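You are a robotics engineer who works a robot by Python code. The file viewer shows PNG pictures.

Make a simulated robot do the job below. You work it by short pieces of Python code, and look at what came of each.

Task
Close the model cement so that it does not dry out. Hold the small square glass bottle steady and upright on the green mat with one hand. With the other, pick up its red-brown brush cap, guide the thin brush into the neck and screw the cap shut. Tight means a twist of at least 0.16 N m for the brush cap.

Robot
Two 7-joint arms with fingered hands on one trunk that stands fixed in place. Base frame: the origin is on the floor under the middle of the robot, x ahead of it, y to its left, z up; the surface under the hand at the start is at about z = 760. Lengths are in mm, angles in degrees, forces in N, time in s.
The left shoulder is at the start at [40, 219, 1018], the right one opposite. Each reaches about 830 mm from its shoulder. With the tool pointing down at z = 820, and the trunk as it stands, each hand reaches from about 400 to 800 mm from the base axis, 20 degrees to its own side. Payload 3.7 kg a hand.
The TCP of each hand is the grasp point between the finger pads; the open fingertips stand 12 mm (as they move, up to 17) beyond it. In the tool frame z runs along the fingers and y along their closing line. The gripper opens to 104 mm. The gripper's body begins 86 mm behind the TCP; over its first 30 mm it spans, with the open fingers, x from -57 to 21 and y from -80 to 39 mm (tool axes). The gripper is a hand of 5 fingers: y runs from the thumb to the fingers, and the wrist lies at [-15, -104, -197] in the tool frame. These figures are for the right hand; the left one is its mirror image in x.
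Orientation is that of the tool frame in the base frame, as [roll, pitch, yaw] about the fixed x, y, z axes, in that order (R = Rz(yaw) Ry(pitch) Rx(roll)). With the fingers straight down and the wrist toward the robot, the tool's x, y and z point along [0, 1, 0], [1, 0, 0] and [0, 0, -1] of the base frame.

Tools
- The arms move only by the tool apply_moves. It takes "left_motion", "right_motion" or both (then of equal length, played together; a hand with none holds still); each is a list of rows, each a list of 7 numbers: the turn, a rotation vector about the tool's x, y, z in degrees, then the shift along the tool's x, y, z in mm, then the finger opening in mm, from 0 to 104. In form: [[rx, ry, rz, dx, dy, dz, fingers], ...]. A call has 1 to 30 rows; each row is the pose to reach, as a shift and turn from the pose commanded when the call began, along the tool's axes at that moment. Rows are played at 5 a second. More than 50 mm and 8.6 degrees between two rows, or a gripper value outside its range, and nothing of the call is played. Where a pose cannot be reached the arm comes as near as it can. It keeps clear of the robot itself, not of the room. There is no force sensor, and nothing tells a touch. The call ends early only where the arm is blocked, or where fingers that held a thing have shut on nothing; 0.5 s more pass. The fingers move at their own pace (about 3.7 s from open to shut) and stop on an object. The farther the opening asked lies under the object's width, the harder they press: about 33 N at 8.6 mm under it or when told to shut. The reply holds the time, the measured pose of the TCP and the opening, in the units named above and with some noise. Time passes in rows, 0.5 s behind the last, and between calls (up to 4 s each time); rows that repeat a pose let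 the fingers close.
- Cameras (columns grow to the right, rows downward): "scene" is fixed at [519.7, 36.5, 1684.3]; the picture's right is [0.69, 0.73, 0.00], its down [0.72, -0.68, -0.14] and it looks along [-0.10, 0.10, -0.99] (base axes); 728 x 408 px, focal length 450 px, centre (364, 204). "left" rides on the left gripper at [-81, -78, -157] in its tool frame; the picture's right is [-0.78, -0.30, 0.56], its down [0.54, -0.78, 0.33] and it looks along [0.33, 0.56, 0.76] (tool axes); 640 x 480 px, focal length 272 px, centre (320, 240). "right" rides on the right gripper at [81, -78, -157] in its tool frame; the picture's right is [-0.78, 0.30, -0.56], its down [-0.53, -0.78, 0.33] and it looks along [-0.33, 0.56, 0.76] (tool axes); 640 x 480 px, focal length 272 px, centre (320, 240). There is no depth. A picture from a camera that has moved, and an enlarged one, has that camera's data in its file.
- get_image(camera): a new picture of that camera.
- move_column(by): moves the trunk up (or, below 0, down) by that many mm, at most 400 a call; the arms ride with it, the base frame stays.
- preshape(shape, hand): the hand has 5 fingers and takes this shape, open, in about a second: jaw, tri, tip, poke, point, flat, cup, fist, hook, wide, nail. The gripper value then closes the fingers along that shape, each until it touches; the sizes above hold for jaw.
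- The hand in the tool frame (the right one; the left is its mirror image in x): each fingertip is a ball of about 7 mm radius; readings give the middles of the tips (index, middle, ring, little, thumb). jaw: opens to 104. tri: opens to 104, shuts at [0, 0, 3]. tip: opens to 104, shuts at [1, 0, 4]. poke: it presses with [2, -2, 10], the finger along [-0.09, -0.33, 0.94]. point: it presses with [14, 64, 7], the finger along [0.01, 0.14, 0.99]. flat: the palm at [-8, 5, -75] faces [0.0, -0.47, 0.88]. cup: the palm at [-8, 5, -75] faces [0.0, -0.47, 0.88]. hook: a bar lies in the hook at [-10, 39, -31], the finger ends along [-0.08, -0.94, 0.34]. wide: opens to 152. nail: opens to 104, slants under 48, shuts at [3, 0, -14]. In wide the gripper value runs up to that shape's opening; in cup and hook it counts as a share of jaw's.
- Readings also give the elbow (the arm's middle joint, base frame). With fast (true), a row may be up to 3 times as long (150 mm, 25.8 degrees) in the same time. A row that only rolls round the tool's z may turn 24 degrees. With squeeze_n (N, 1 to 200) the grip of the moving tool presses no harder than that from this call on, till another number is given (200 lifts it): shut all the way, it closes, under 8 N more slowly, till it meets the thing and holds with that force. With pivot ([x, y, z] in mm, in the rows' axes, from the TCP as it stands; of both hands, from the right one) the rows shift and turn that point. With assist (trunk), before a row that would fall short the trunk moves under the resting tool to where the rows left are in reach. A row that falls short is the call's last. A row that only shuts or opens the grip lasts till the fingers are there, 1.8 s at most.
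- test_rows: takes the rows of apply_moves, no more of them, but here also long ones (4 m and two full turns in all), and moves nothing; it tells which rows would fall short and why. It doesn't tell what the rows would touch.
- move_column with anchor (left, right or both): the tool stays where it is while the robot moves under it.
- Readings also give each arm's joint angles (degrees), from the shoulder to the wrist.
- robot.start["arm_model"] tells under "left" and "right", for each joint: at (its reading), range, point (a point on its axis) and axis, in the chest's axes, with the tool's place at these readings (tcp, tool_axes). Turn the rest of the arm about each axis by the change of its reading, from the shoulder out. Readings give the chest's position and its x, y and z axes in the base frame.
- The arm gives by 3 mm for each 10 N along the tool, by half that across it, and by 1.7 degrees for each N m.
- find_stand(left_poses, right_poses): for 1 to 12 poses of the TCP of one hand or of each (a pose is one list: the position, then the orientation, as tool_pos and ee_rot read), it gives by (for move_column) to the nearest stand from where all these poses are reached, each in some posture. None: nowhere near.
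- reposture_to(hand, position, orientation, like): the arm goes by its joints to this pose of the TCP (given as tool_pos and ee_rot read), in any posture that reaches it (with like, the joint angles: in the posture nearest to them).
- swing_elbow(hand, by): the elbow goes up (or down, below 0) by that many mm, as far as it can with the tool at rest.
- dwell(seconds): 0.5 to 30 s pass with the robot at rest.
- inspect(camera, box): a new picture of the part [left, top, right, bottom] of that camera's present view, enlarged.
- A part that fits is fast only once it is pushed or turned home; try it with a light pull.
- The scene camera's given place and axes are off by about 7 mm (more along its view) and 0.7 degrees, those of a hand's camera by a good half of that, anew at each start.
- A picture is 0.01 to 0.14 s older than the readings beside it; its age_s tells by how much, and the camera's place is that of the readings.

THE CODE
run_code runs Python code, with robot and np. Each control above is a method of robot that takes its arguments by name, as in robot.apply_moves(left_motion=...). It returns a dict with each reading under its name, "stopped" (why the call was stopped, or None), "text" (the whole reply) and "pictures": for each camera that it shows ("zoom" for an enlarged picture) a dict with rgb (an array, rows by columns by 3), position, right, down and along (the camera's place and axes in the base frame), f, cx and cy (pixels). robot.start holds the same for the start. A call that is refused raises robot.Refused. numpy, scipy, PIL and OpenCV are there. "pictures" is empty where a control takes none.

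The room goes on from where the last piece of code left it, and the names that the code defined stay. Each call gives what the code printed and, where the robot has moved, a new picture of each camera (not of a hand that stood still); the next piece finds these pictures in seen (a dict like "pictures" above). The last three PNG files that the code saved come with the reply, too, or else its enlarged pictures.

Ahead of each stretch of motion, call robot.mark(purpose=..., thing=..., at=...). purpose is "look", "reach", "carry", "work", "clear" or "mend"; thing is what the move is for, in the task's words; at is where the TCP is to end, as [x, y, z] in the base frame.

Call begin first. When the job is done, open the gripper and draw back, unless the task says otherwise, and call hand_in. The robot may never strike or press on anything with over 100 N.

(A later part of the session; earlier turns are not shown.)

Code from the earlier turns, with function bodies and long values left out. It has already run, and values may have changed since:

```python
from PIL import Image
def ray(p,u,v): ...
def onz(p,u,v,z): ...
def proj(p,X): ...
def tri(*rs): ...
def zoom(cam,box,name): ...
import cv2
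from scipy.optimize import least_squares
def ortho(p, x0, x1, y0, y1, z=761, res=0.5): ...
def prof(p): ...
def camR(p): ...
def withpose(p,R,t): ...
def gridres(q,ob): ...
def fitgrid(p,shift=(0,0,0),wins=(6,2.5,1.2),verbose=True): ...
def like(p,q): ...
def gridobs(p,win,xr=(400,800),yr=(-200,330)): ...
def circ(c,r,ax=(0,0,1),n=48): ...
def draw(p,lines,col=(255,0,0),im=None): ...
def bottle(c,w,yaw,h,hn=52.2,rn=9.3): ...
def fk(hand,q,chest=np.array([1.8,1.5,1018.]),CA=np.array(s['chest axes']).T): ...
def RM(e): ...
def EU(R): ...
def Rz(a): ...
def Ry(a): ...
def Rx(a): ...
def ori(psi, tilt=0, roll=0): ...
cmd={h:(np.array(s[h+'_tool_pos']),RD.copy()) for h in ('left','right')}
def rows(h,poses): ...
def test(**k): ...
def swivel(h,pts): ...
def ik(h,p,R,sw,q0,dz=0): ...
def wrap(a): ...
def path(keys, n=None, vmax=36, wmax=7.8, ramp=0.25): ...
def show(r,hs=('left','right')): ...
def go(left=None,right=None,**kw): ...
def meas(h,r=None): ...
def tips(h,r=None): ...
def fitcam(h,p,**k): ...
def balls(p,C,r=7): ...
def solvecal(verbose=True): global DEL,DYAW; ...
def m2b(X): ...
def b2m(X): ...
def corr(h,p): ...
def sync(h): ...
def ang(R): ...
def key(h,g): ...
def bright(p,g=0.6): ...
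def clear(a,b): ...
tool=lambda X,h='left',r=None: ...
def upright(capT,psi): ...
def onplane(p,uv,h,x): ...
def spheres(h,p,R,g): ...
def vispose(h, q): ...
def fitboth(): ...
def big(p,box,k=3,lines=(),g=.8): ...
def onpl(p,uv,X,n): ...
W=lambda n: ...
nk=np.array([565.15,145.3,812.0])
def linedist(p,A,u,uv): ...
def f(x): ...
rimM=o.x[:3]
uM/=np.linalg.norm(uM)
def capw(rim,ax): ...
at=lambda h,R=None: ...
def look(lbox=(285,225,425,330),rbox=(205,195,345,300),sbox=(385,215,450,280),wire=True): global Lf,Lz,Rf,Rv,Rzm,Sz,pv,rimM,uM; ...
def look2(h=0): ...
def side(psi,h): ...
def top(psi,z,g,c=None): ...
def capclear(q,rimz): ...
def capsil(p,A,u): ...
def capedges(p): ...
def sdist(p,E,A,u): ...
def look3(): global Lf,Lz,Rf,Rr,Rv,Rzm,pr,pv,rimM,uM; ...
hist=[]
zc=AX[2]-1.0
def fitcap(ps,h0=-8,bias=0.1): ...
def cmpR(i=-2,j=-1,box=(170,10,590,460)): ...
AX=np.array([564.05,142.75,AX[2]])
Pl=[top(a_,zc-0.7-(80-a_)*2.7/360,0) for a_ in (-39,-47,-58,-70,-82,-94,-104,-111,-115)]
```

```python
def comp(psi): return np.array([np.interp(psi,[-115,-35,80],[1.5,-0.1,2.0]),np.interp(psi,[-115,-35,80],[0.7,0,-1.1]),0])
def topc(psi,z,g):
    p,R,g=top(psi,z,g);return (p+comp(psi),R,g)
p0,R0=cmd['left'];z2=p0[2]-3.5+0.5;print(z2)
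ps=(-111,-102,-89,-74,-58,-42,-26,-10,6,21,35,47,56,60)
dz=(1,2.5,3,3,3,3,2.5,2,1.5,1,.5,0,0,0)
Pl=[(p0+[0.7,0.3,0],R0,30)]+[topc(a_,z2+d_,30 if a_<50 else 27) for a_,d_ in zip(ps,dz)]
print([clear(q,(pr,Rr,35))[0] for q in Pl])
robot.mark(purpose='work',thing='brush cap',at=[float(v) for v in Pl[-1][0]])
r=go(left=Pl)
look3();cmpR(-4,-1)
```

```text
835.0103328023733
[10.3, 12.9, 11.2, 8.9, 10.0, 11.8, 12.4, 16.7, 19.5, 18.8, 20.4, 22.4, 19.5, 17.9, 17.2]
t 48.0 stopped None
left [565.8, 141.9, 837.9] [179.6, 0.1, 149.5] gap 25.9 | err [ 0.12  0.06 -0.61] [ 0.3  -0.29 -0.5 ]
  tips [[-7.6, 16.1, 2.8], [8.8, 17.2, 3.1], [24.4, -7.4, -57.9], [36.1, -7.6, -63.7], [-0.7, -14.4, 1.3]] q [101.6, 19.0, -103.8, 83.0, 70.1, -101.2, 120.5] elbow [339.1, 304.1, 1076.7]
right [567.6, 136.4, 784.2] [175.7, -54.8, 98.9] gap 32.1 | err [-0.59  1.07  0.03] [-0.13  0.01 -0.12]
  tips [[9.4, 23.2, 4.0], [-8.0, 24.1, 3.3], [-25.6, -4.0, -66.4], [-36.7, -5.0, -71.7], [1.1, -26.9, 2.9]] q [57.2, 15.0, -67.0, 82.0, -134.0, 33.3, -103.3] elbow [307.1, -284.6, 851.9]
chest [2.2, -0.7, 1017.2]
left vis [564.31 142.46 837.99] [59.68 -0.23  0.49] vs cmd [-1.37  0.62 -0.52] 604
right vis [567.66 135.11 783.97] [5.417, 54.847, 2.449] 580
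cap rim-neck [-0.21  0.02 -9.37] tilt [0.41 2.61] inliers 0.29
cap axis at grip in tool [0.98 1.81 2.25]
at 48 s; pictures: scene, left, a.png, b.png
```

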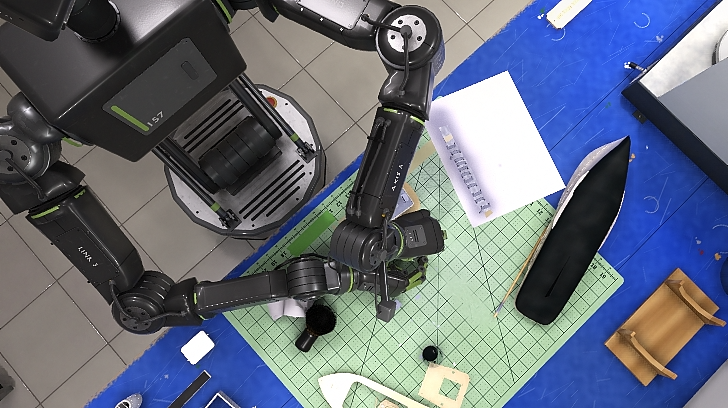

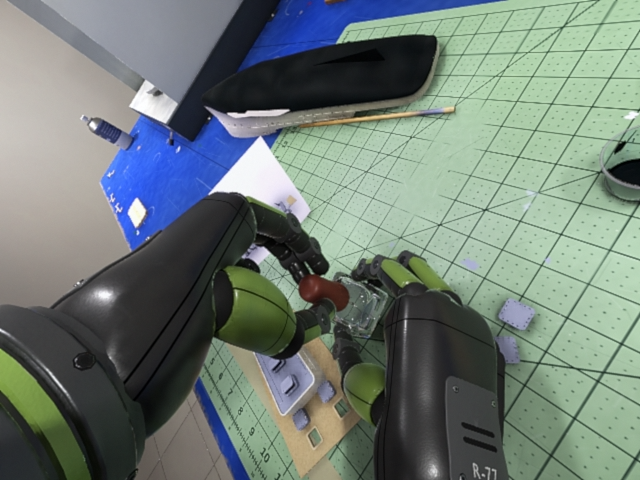

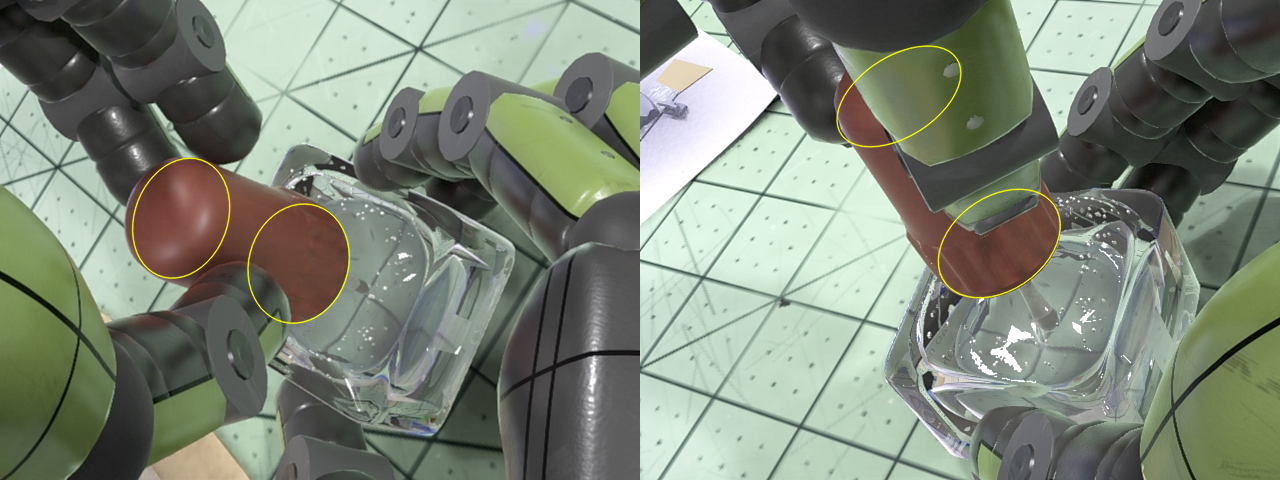

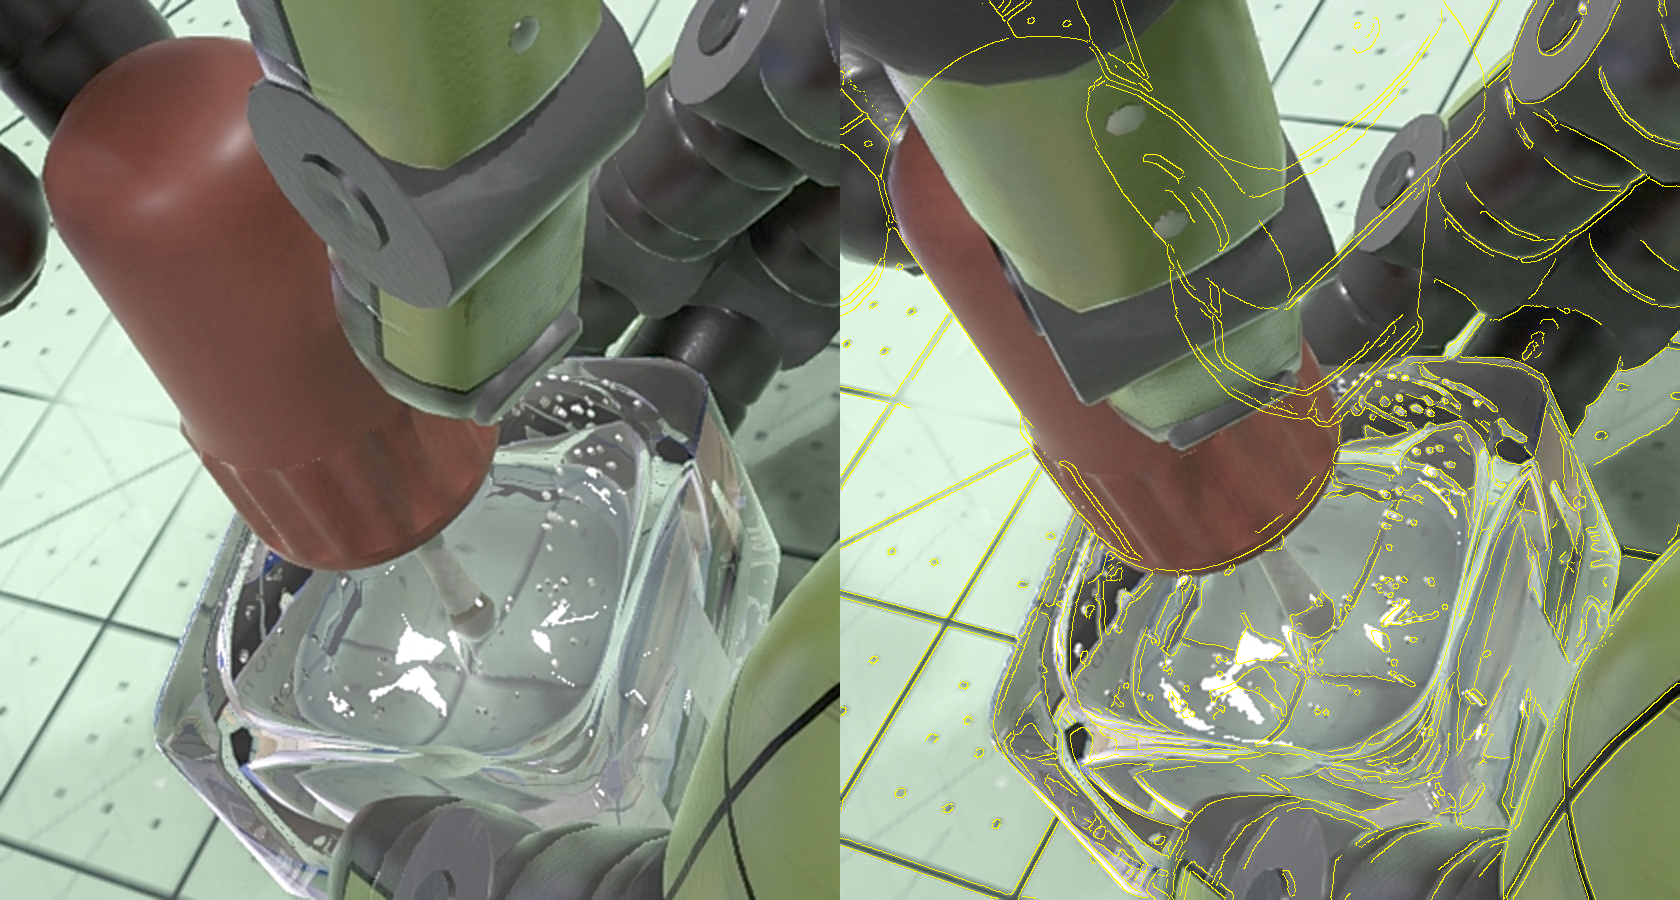

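```python
def comp(psi): return np.array([np.interp(psi,[-115,-35,60],[1.5,-0.1,1.2]),np.interp(psi,[-115,-35,60],[0.7,0,-0.7]),0])
zs=lambda a_:z2-0.4-(60-a_)*3/360
p0,R0=cmd['left']
robot.mark(purpose='work',thing='brush cap',at=[float(v) for v in topc(-20,zs(-20),0)[0]])
Pl=[(p0,R0,0)]+[topc(a_,zs(a_),0) for a_ in (57,50,41,31,21,11,2,-5,-8)]
r=go(left=Pl,squeeze_n=16)
look3();cmpR(-5,-1)
```

```text
t 51.1 stopped None
left [563.8, 142.6, 837.8] [179.7, -0.4, 81.8] gap 17.1 | err [-0.52  0.05  0.26] [ 0.35 -0.35 -0.2 ]
  tips [[-8.2, 15.4, 3.5], [9.0, 14.6, 2.7], [24.6, -4.6, -65.5], [37.2, -4.2, -70.2], [-0.1, -12.5, 1.7]] q [102.8, 40.0, -104.0, 100.1, 66.4, -61.3, 60.4] elbow [289.2, 409.3, 1071.1]
right [567.8, 136.3, 784.2] [176.1, -55.0, 98.5] gap 32.1 | err [-0.39  0.97  0.03] [ 0.04  0.27 -0.19]
  tips [[9.4, 23.2, 4.0], [-8.0, 24.1, 3.3], [-25.6, -4.0, -66.4], [-36.7, -5.0, -71.7], [-0.2, -26.8, 1.9]] q [57.3, 15.0, -67.0, 81.8, -133.8, 33.3, -103.3] elbow [304.1, -285.0, 857.6]
chest [1.7, -0.3, 1017.3]
left vis [563.53 142.94 837.54] [-8.14  0.31  0.24] vs cmd [-0.79  0.39  0.  ] 630
right vis [567.91 135.   784.13] [5.304, 54.819, 2.311] 580
cap rim-neck [-7.65 -8.67 -0.03] tilt [16.25 11.86] inliers 0.09
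cap axis at grip in tool [-2.09  1.98 -5.81]
at 51 s; pictures: scene, left, a.png, b.png
```

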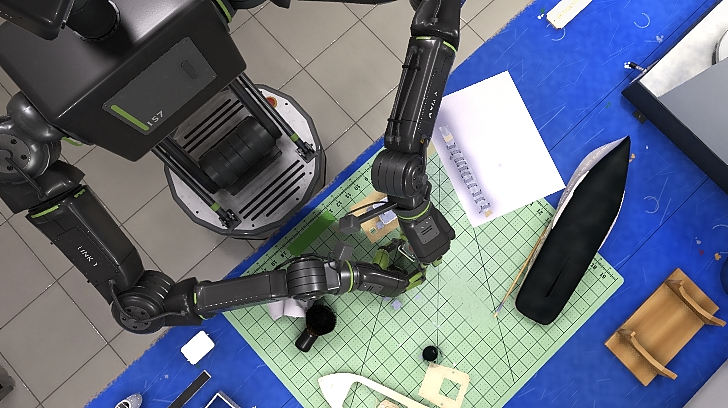

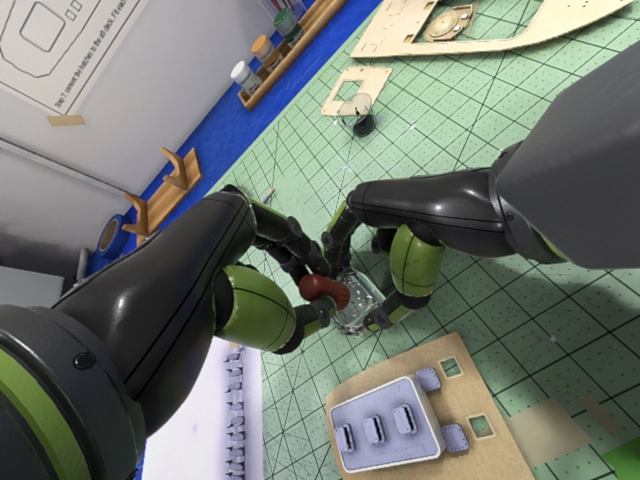

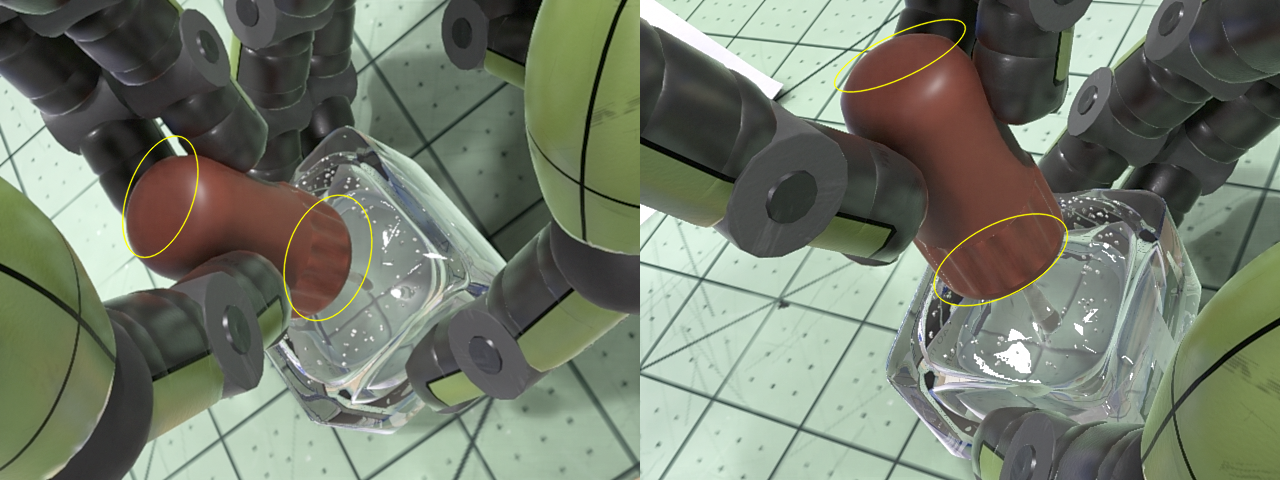

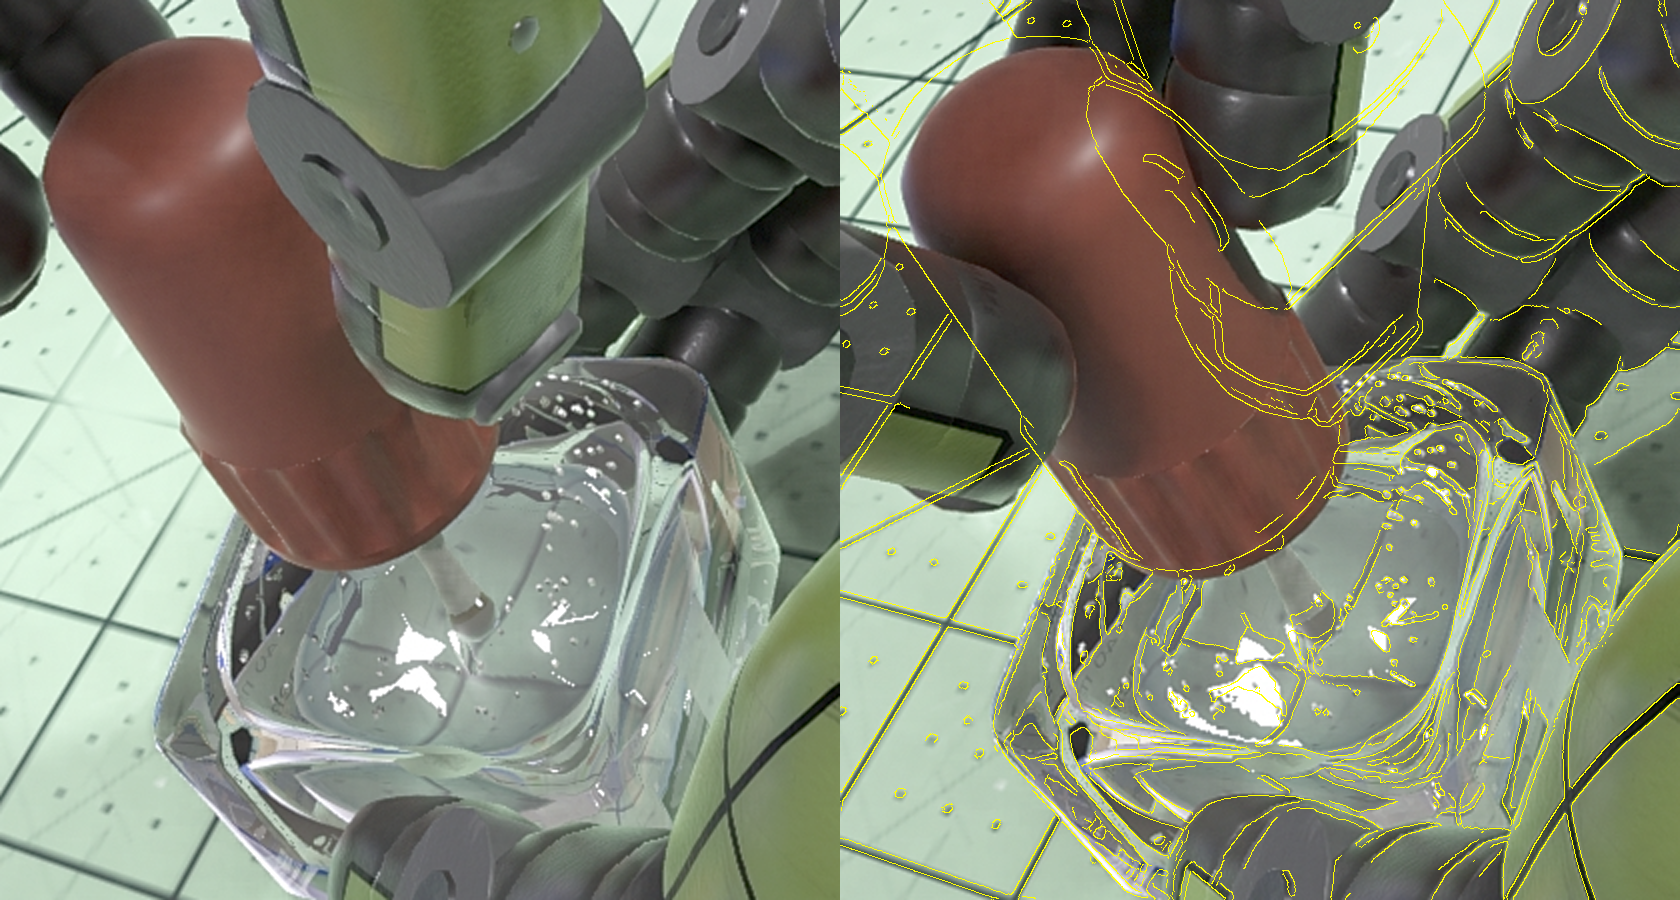

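```python
def fitcap(ps,h0=-9,bias=0.15):
    Es=[capedges(p) for p in ps]
    def d(x):
        u=np.r_[np.radians(x[3:5]),1];u/=np.linalg.norm(u)
        return np.concatenate([sdist(p,E,nk+x[:3],u)+bias for p,E in zip(ps,Es)])
    x=np.array([-.3,-.3,h0,0,0.])
    for fs in (0.3,0.12): x=least_squares(d,x,loss='cauchy',f_scale=fs,bounds=([-3,-3,-13,-6,-6],[3,3,-5,6,6])).x
    u=np.r_[np.radians(x[3:5]),1];u/=np.linalg.norm(u)
    print('cap rim-neck',x[:3],'tilt',x[3:5],'inliers',round(np.mean(abs(d(x))<0.15),2));return nk+x[:3],u
for h_ in hist[1:]: h_['rim'],h_['u']=fitcap([h_['Lz'],h_['Rz']])
def unwrap(p,A,u,a0,a1,step=0.125):
    th=np.radians(np.arange(a0,a1,step));hs=np.arange(15,-1,-0.15)
    e1=np.array([1,0,0.])-u*u[0];e1/=np.linalg.norm(e1);e2=np.cross(u,e1)
    X=A+hs[:,None,None]*u+11.25*(np.cos(th)[None,:,None]*e1+np.sin(th)[None,:,None]*e2)
    uv=(proj(p,X)-0.5).astype(np.float32)
    im=cv2.remap(p['rgb'],uv[...,0],uv[...,1],cv2.INTER_CUBIC).astype(float)
    g=np.log(im.sum(2)+10);g=g-cv2.GaussianBlur(g,(0,0),sigmaX=60,sigmaY=1)
    return (128+g*600).clip(0,255).astype(np.uint8)
def ribs(idx):
    out=[]
    for i in idx:
        h_=hist[i];psi=ang(h_['Rv'])[0]
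        out.append(np.hstack([unwrap(h_['Lz'],h_['rim'],h_['u'],psi-134-30,psi-134+70),np.zeros((107,10),np.uint8),unwrap(h_['Rz'],h_['rim'],h_['u'],-180,-80)]))
    Image.fromarray(np.vstack(out)).save('c.png')
ribs(range(1,len(hist)))
```

```text
cap rim-neck [-0.42 -0.49 -7.49] tilt [-0.09  0.21] inliers 0.39
cap rim-neck [-0.02 -0.   -8.21] tilt [ 1.42 -0.18] inliers 0.33
cap rim-neck [-0.89 -0.23 -9.13] tilt [-0.39 -1.13] inliers 0.43
cap rim-neck [-0.57 -0.3  -8.69] tilt [1.3  1.36] inliers 0.34
cap rim-neck [-0.12 -0.56 -9.26] tilt [2.37 0.26] inliers 0.37
at 51 s; pictures: c.png
```

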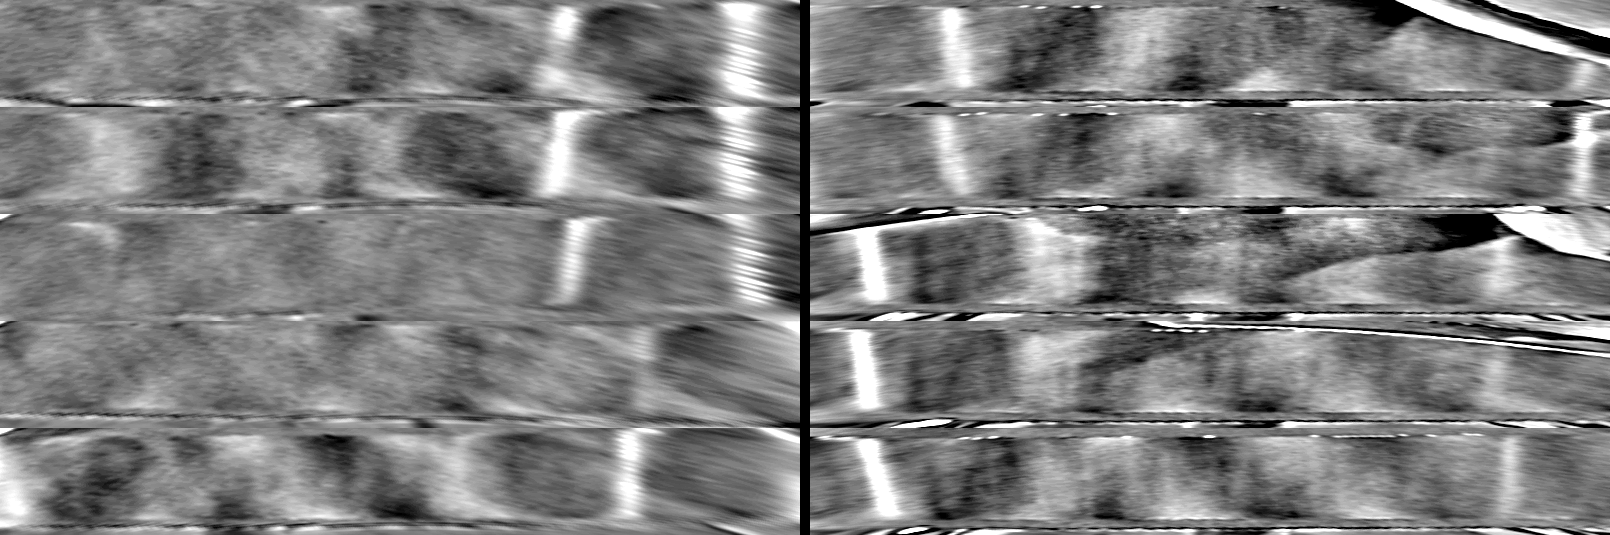

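```python
cT=np.array([0,1.5,3.5])
def comp(psi): return np.array([np.interp(psi,[-115,-35,60],[1.5,0.3,1.6]),np.interp(psi,[-115,-35,60],[0.7,-0.1,-0.7]),0])
Pl=[topc(a_,zs(a_),0) for a_ in (-12,-20,-30,-38,-42)]
robot.mark(purpose='work',thing='brush cap',at=[float(v) for v in Pl[-1][0]])
r=go(left=Pl)
look3();ribs(range(len(hist)-3,len(hist)))
```

```text
t 52.4 stopped None
left [563.1, 145.0, 837.0] [179.8, -0.3, 47.6] gap 17.1 | err [-0.24  1.28 -0.26] [ 0.09 -0.35 -0.4 ]
  tips [[-8.2, 15.4, 3.5], [9.0, 14.6, 2.7], [24.6, -4.6, -65.5], [37.2, -4.2, -70.2], [0.6, -12.0, 1.5]] q [98.9, 44.0, -99.6, 92.0, 92.0, -49.4, 6.3] elbow [279.8, 425.1, 1052.9]
right [567.7, 136.6, 784.2] [176.0, -54.8, 98.6] gap 32.1 | err [-0.49  1.27  0.03] [-0.15  0.18 -0.18]
  tips [[9.4, 23.2, 4.0], [-8.0, 24.1, 3.3], [-25.6, -4.0, -66.4], [-36.7, -5.0, -71.7], [-0.3, -25.8, 2.9]] q [57.3, 15.0, -67.0, 81.9, -133.9, 33.4, -103.2] elbow [306.1, -283.9, 857.4]
chest [1.8, -0.0, 1016.9]
left vis [563.13 143.58 837.03] [-42.26   0.25   0.27] vs cmd [-0.21 -0.15 -0.23] 651
right vis [567.81 135.36 784.21] [5.319, 54.795, 2.326] 598
cap rim-neck [-0.18 -0.34 -9.87] tilt [ 0.96 -0.13] inliers 0.35
cap axis at grip in tool [0.41 1.79 1.75]
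at 52 s; pictures: scene, left, a.png, c.png
```

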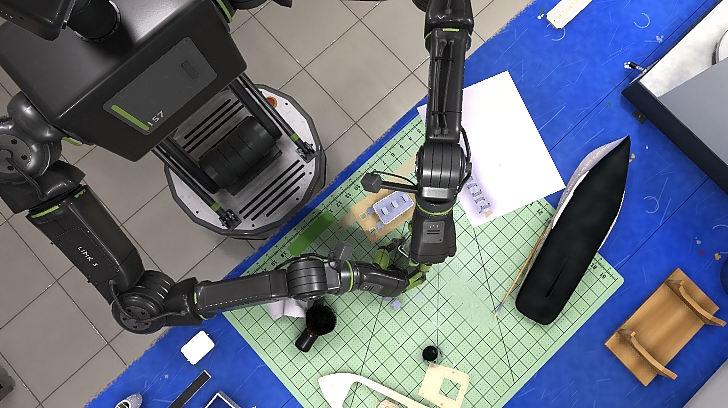

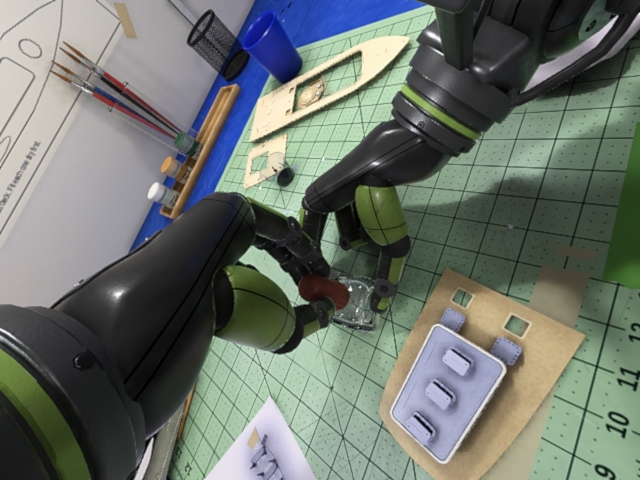

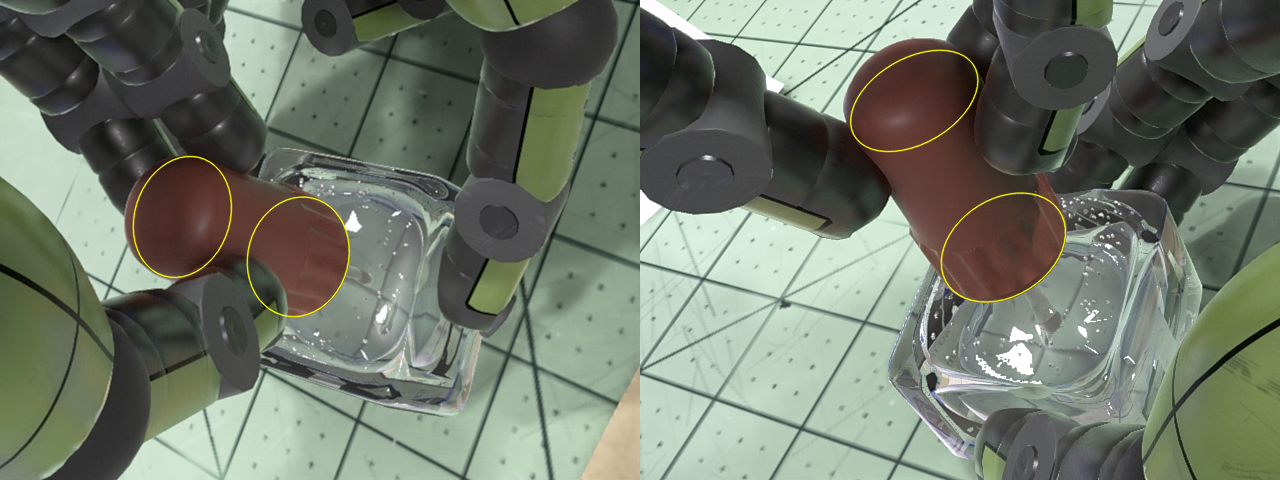

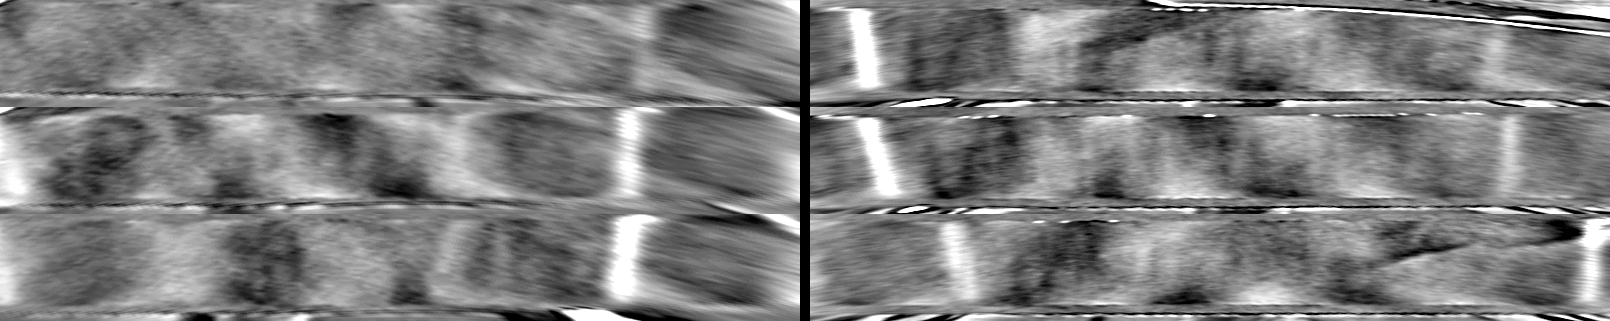

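```python
Pl=[topc(a_,zs(a_),0) for a_ in (-46,-54,-64,-72,-76)]
robot.mark(purpose='work',thing='brush cap',at=[float(v) for v in Pl[-1][0]])
r=go(left=Pl)
look3();ribs(range(len(hist)-3,len(hist)))
```

```text
t 53.7 stopped None
left [565.1, 144.0, 836.1] [179.5, -0.1, 14.1] gap 17.7 | err [ 0.5  -0.52 -0.88] [-0.46 -0.22  0.1 ]
  tips [[-8.2, 15.4, 4.0], [8.8, 13.9, 2.2], [24.6, -4.6, -65.5], [37.2, -4.2, -70.2], [-3.9, -11.2, 1.3]] q [90.5, 38.7, -87.9, 73.9, 115.6, -64.7, -46.2] elbow [300.7, 402.8, 1021.8]
right [567.6, 136.3, 784.3] [176.0, -55.0, 98.4] gap 32.1 | err [-0.59  0.97  0.13] [ 0.05  0.21 -0.38]
  tips [[9.4, 23.2, 4.0], [-8.0, 24.1, 3.3], [-25.6, -4.0, -66.4], [-36.7, -5.0, -71.7], [0.2, -26.9, 3.6]] q [57.0, 15.0, -66.9, 82.0, -134.5, 33.3, -103.0] elbow [303.7, -281.1, 859.2]
chest [2.7, 0.6, 1018.5]
left vis [564.29 143.25 836.88] [-75.8   -0.02   0.46] vs cmd [-0.31 -1.26 -0.1 ] 662
right vis [567.75 135.   784.27] [5.161, 54.809, 2.369] 554
cap rim-neck [-0.46 -1.53 -9.33] tilt [-0.2  -0.94] inliers 0.31
cap axis at grip in tool [-1.    2.02  1.07]
at 54 s; pictures: scene, left, a.png, c.png
```

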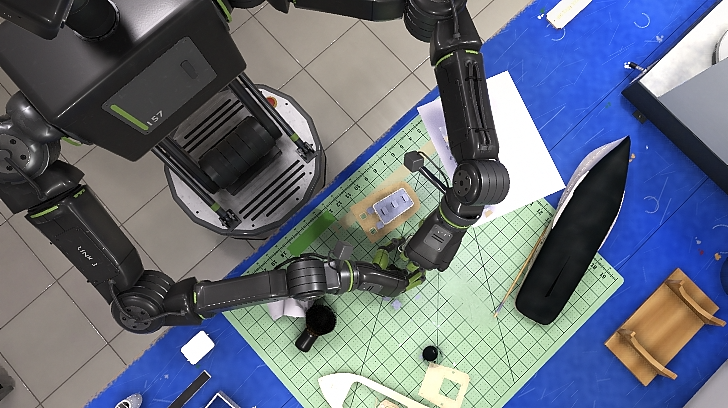

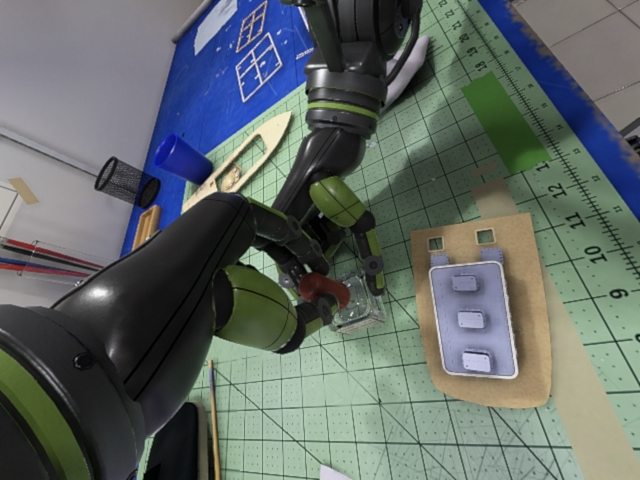

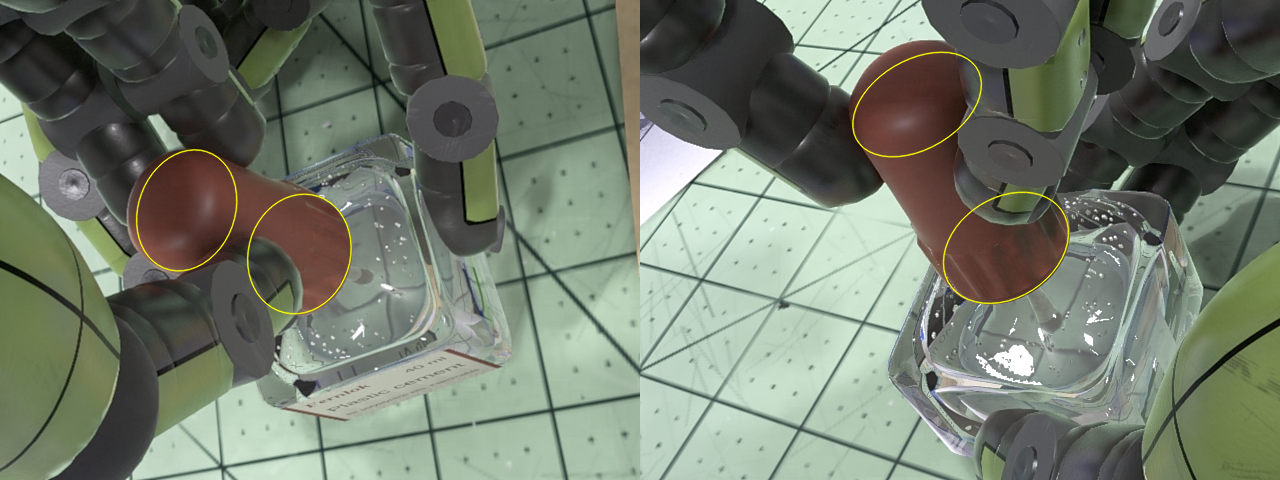

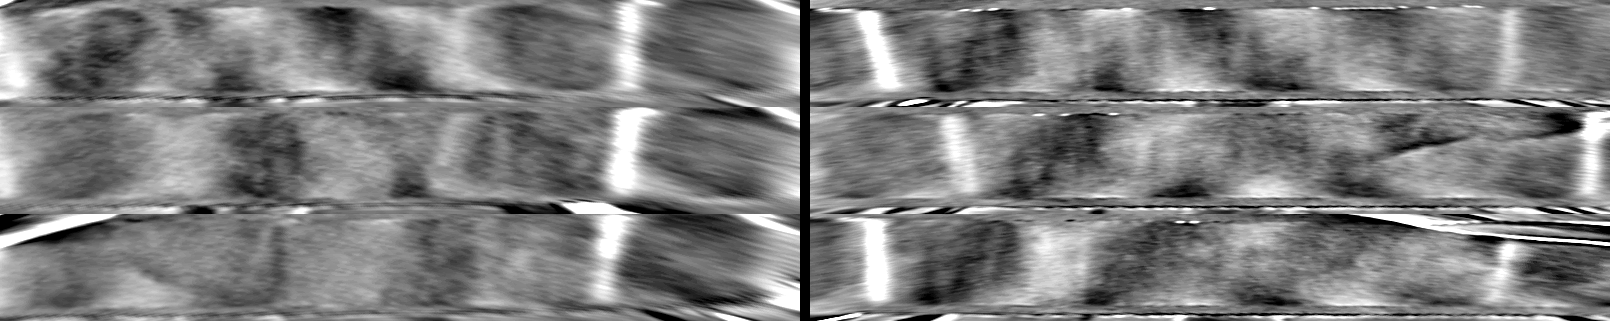

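```python
p0,R0=cmd['left']
def comp2(psi): return comp(psi)+[0.2,1.0,0]
def topd(psi,z,g):
    p,R,g=top(psi,z,g);return (p+comp2(psi),R,g)
zt=zs(-76)
Pl=[topd(a_,zt,0) for a_ in (-77,-79,-83,-87,-90)]
robot.mark(purpose='work',thing='brush cap',at=[float(v) for v in Pl[-1][0]])
r=go(left=Pl,squeeze_n=27)
look3();ribs(range(len(hist)-3,len(hist)));cmpR(-3,-1)
```

```text
t 55.0 stopped None
left [566.4, 145.7, 838.5] [179.7, -0.3, 0.3] gap 14.7 | err [1.02 0.   1.52] [-0.3 -0.3  0.3]
  tips [[-8.7, 15.5, 3.9], [8.7, 14.9, 3.5], [24.6, -4.6, -65.5], [37.2, -4.2, -70.2], [-3.9, -11.2, 1.3]] q [89.7, 34.1, -86.3, 64.4, 120.8, -74.3, -63.3] elbow [315.8, 379.0, 1019.9]
right [567.5, 136.5, 783.9] [175.7, -54.9, 98.5] gap 32.1 | err [-0.69  1.17 -0.27] [-0.03  0.03 -0.52]
  tips [[9.4, 23.2, 4.0], [-8.2, 23.1, 2.3], [-25.6, -4.0, -66.4], [-36.7, -5.0, -71.7], [0.2, -26.9, 3.6]] q [56.7, 14.9, -66.8, 82.0, -135.0, 33.3, -102.7] elbow [303.7, -281.1, 859.2]
chest [2.1, 0.3, 1021.1]
left vis [565.38 144.19 836.96] [-89.55   0.24   0.35] vs cmd [ 0.01 -1.51 -0.01] 628
right vis [567.64 135.32 783.87] [5.039, 54.802, 2.438] 528
cap rim-neck [-0.73 -0.67 -9.99] tilt [ 0.71 -1.61] inliers 0.34
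cap axis at grip in tool [-1.37  2.63  1.81]
at 55 s; pictures: scene, left, a.png, c.png, b.png
```

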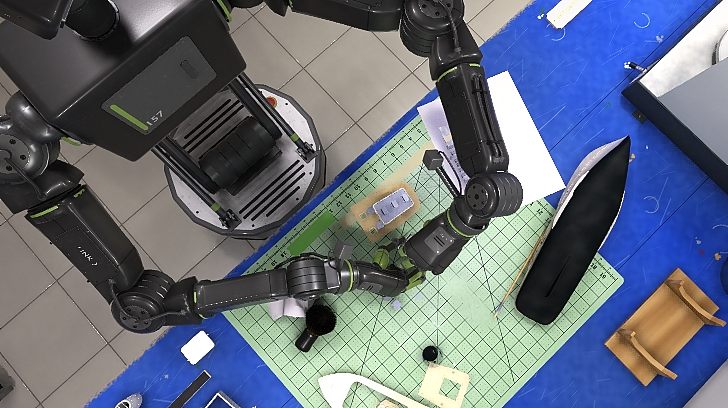

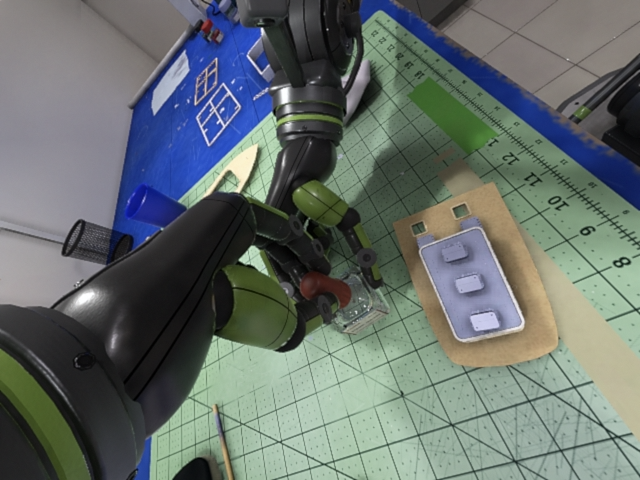

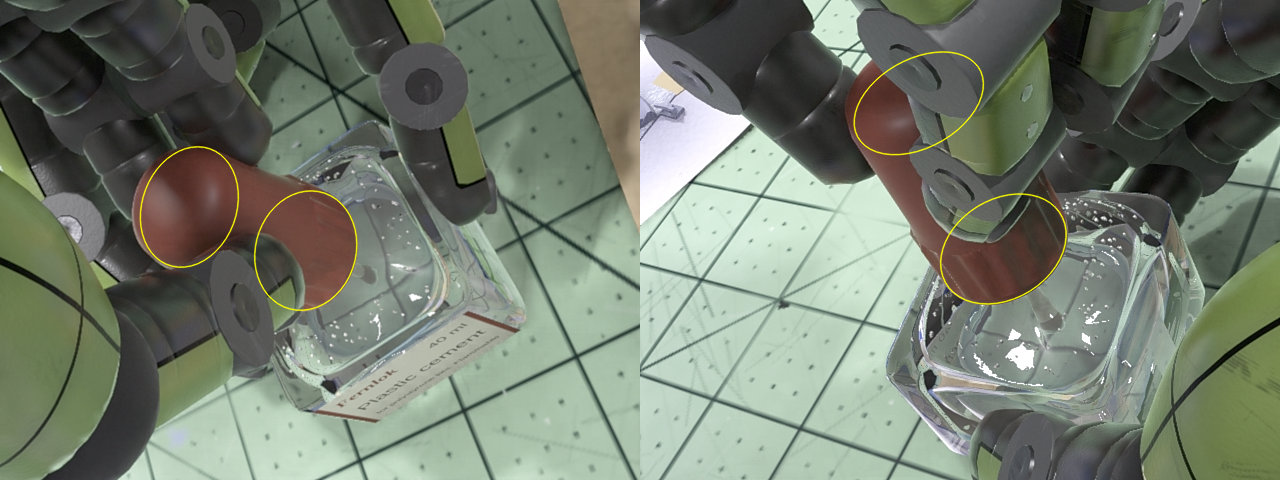

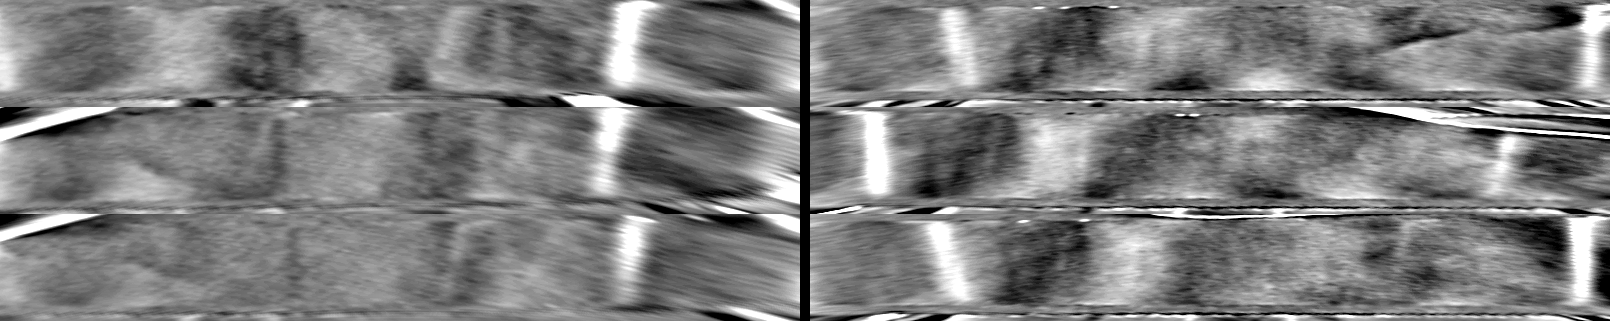

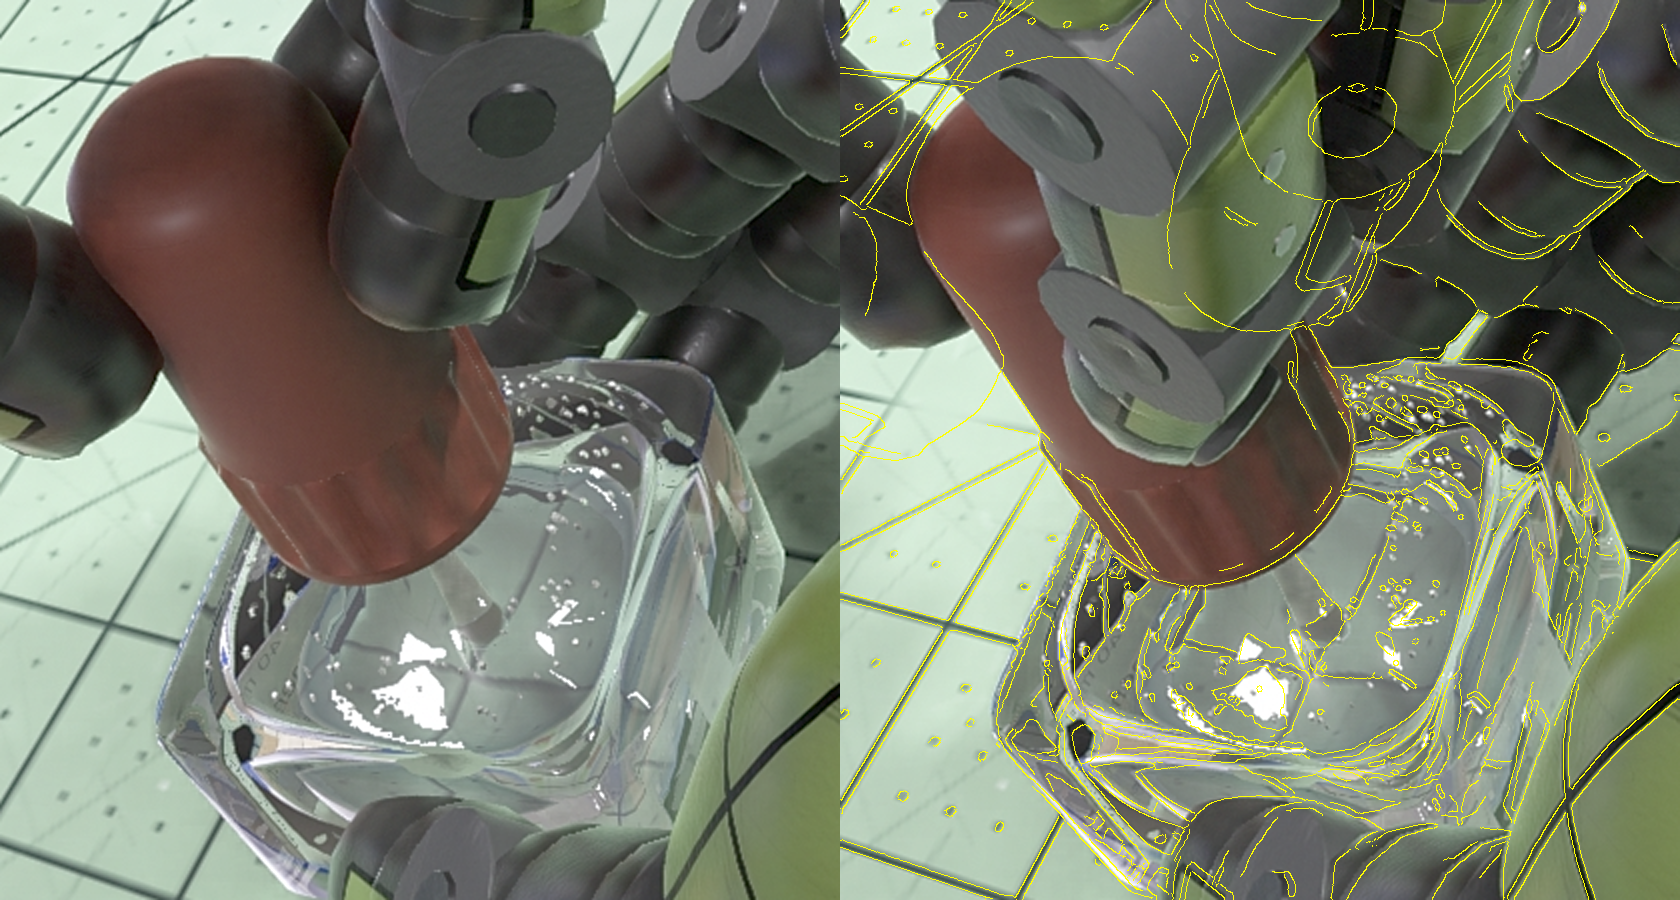

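```python
def comp2(psi): return comp(psi)+[0.0,1.5,0]
Pl=[topd(a_,zt,0) for a_ in (-93,-97,-101)]
robot.mark(purpose='work',thing='brush cap',at=[float(v) for v in Pl[-1][0]])
r=go(left=Pl)
look3();ribs(range(len(hist)-3,len(hist)))
```

```text
t 56.1 stopped None
left [566.9, 146.2, 838.6] [179.6, -0.5, -10.9] gap 14.3 | err [ 1.27 -0.08  1.62] [-0.49 -0.41  0.1 ]
  tips [[-9.8, 16.2, 3.3], [8.8, 13.8, 3.7], [24.6, -4.6, -65.5], [37.2, -4.2, -70.2], [-4.5, -10.2, 1.8]] q [89.1, 29.6, -84.5, 56.1, 122.3, -83.2, -75.7] elbow [329.7, 361.7, 1018.7]
right [567.3, 137.3, 782.7] [175.8, -55.0, 98.4] gap 32.1 | err [-0.89  1.97 -1.47] [ 0.06  0.1  -0.54]
  tips [[9.2, 22.1, 4.0], [-8.2, 23.1, 2.3], [-25.6, -4.0, -66.4], [-36.7, -5.0, -71.7], [0.8, -27.8, 2.9]] q [56.6, 14.8, -66.7, 82.1, -135.5, 33.4, -102.4] elbow [303.3, -282.4, 855.6]
chest [2.2, 0.3, 1021.1]
left vis [565.54 144.52 837.05] [-100.73    0.4     0.33] vs cmd [-0.09 -1.77  0.07] 628
right vis [567.57 135.53 783.67] [4.918, 54.842, 2.451] 518
cap rim-neck [ -1.06  -0.3  -10.11] tilt [ 0.37 -1.8 ] inliers 0.35
cap axis at grip in tool [-1.48  3.03  2.02]
at 56 s; pictures: scene, left, a.png, c.png
```

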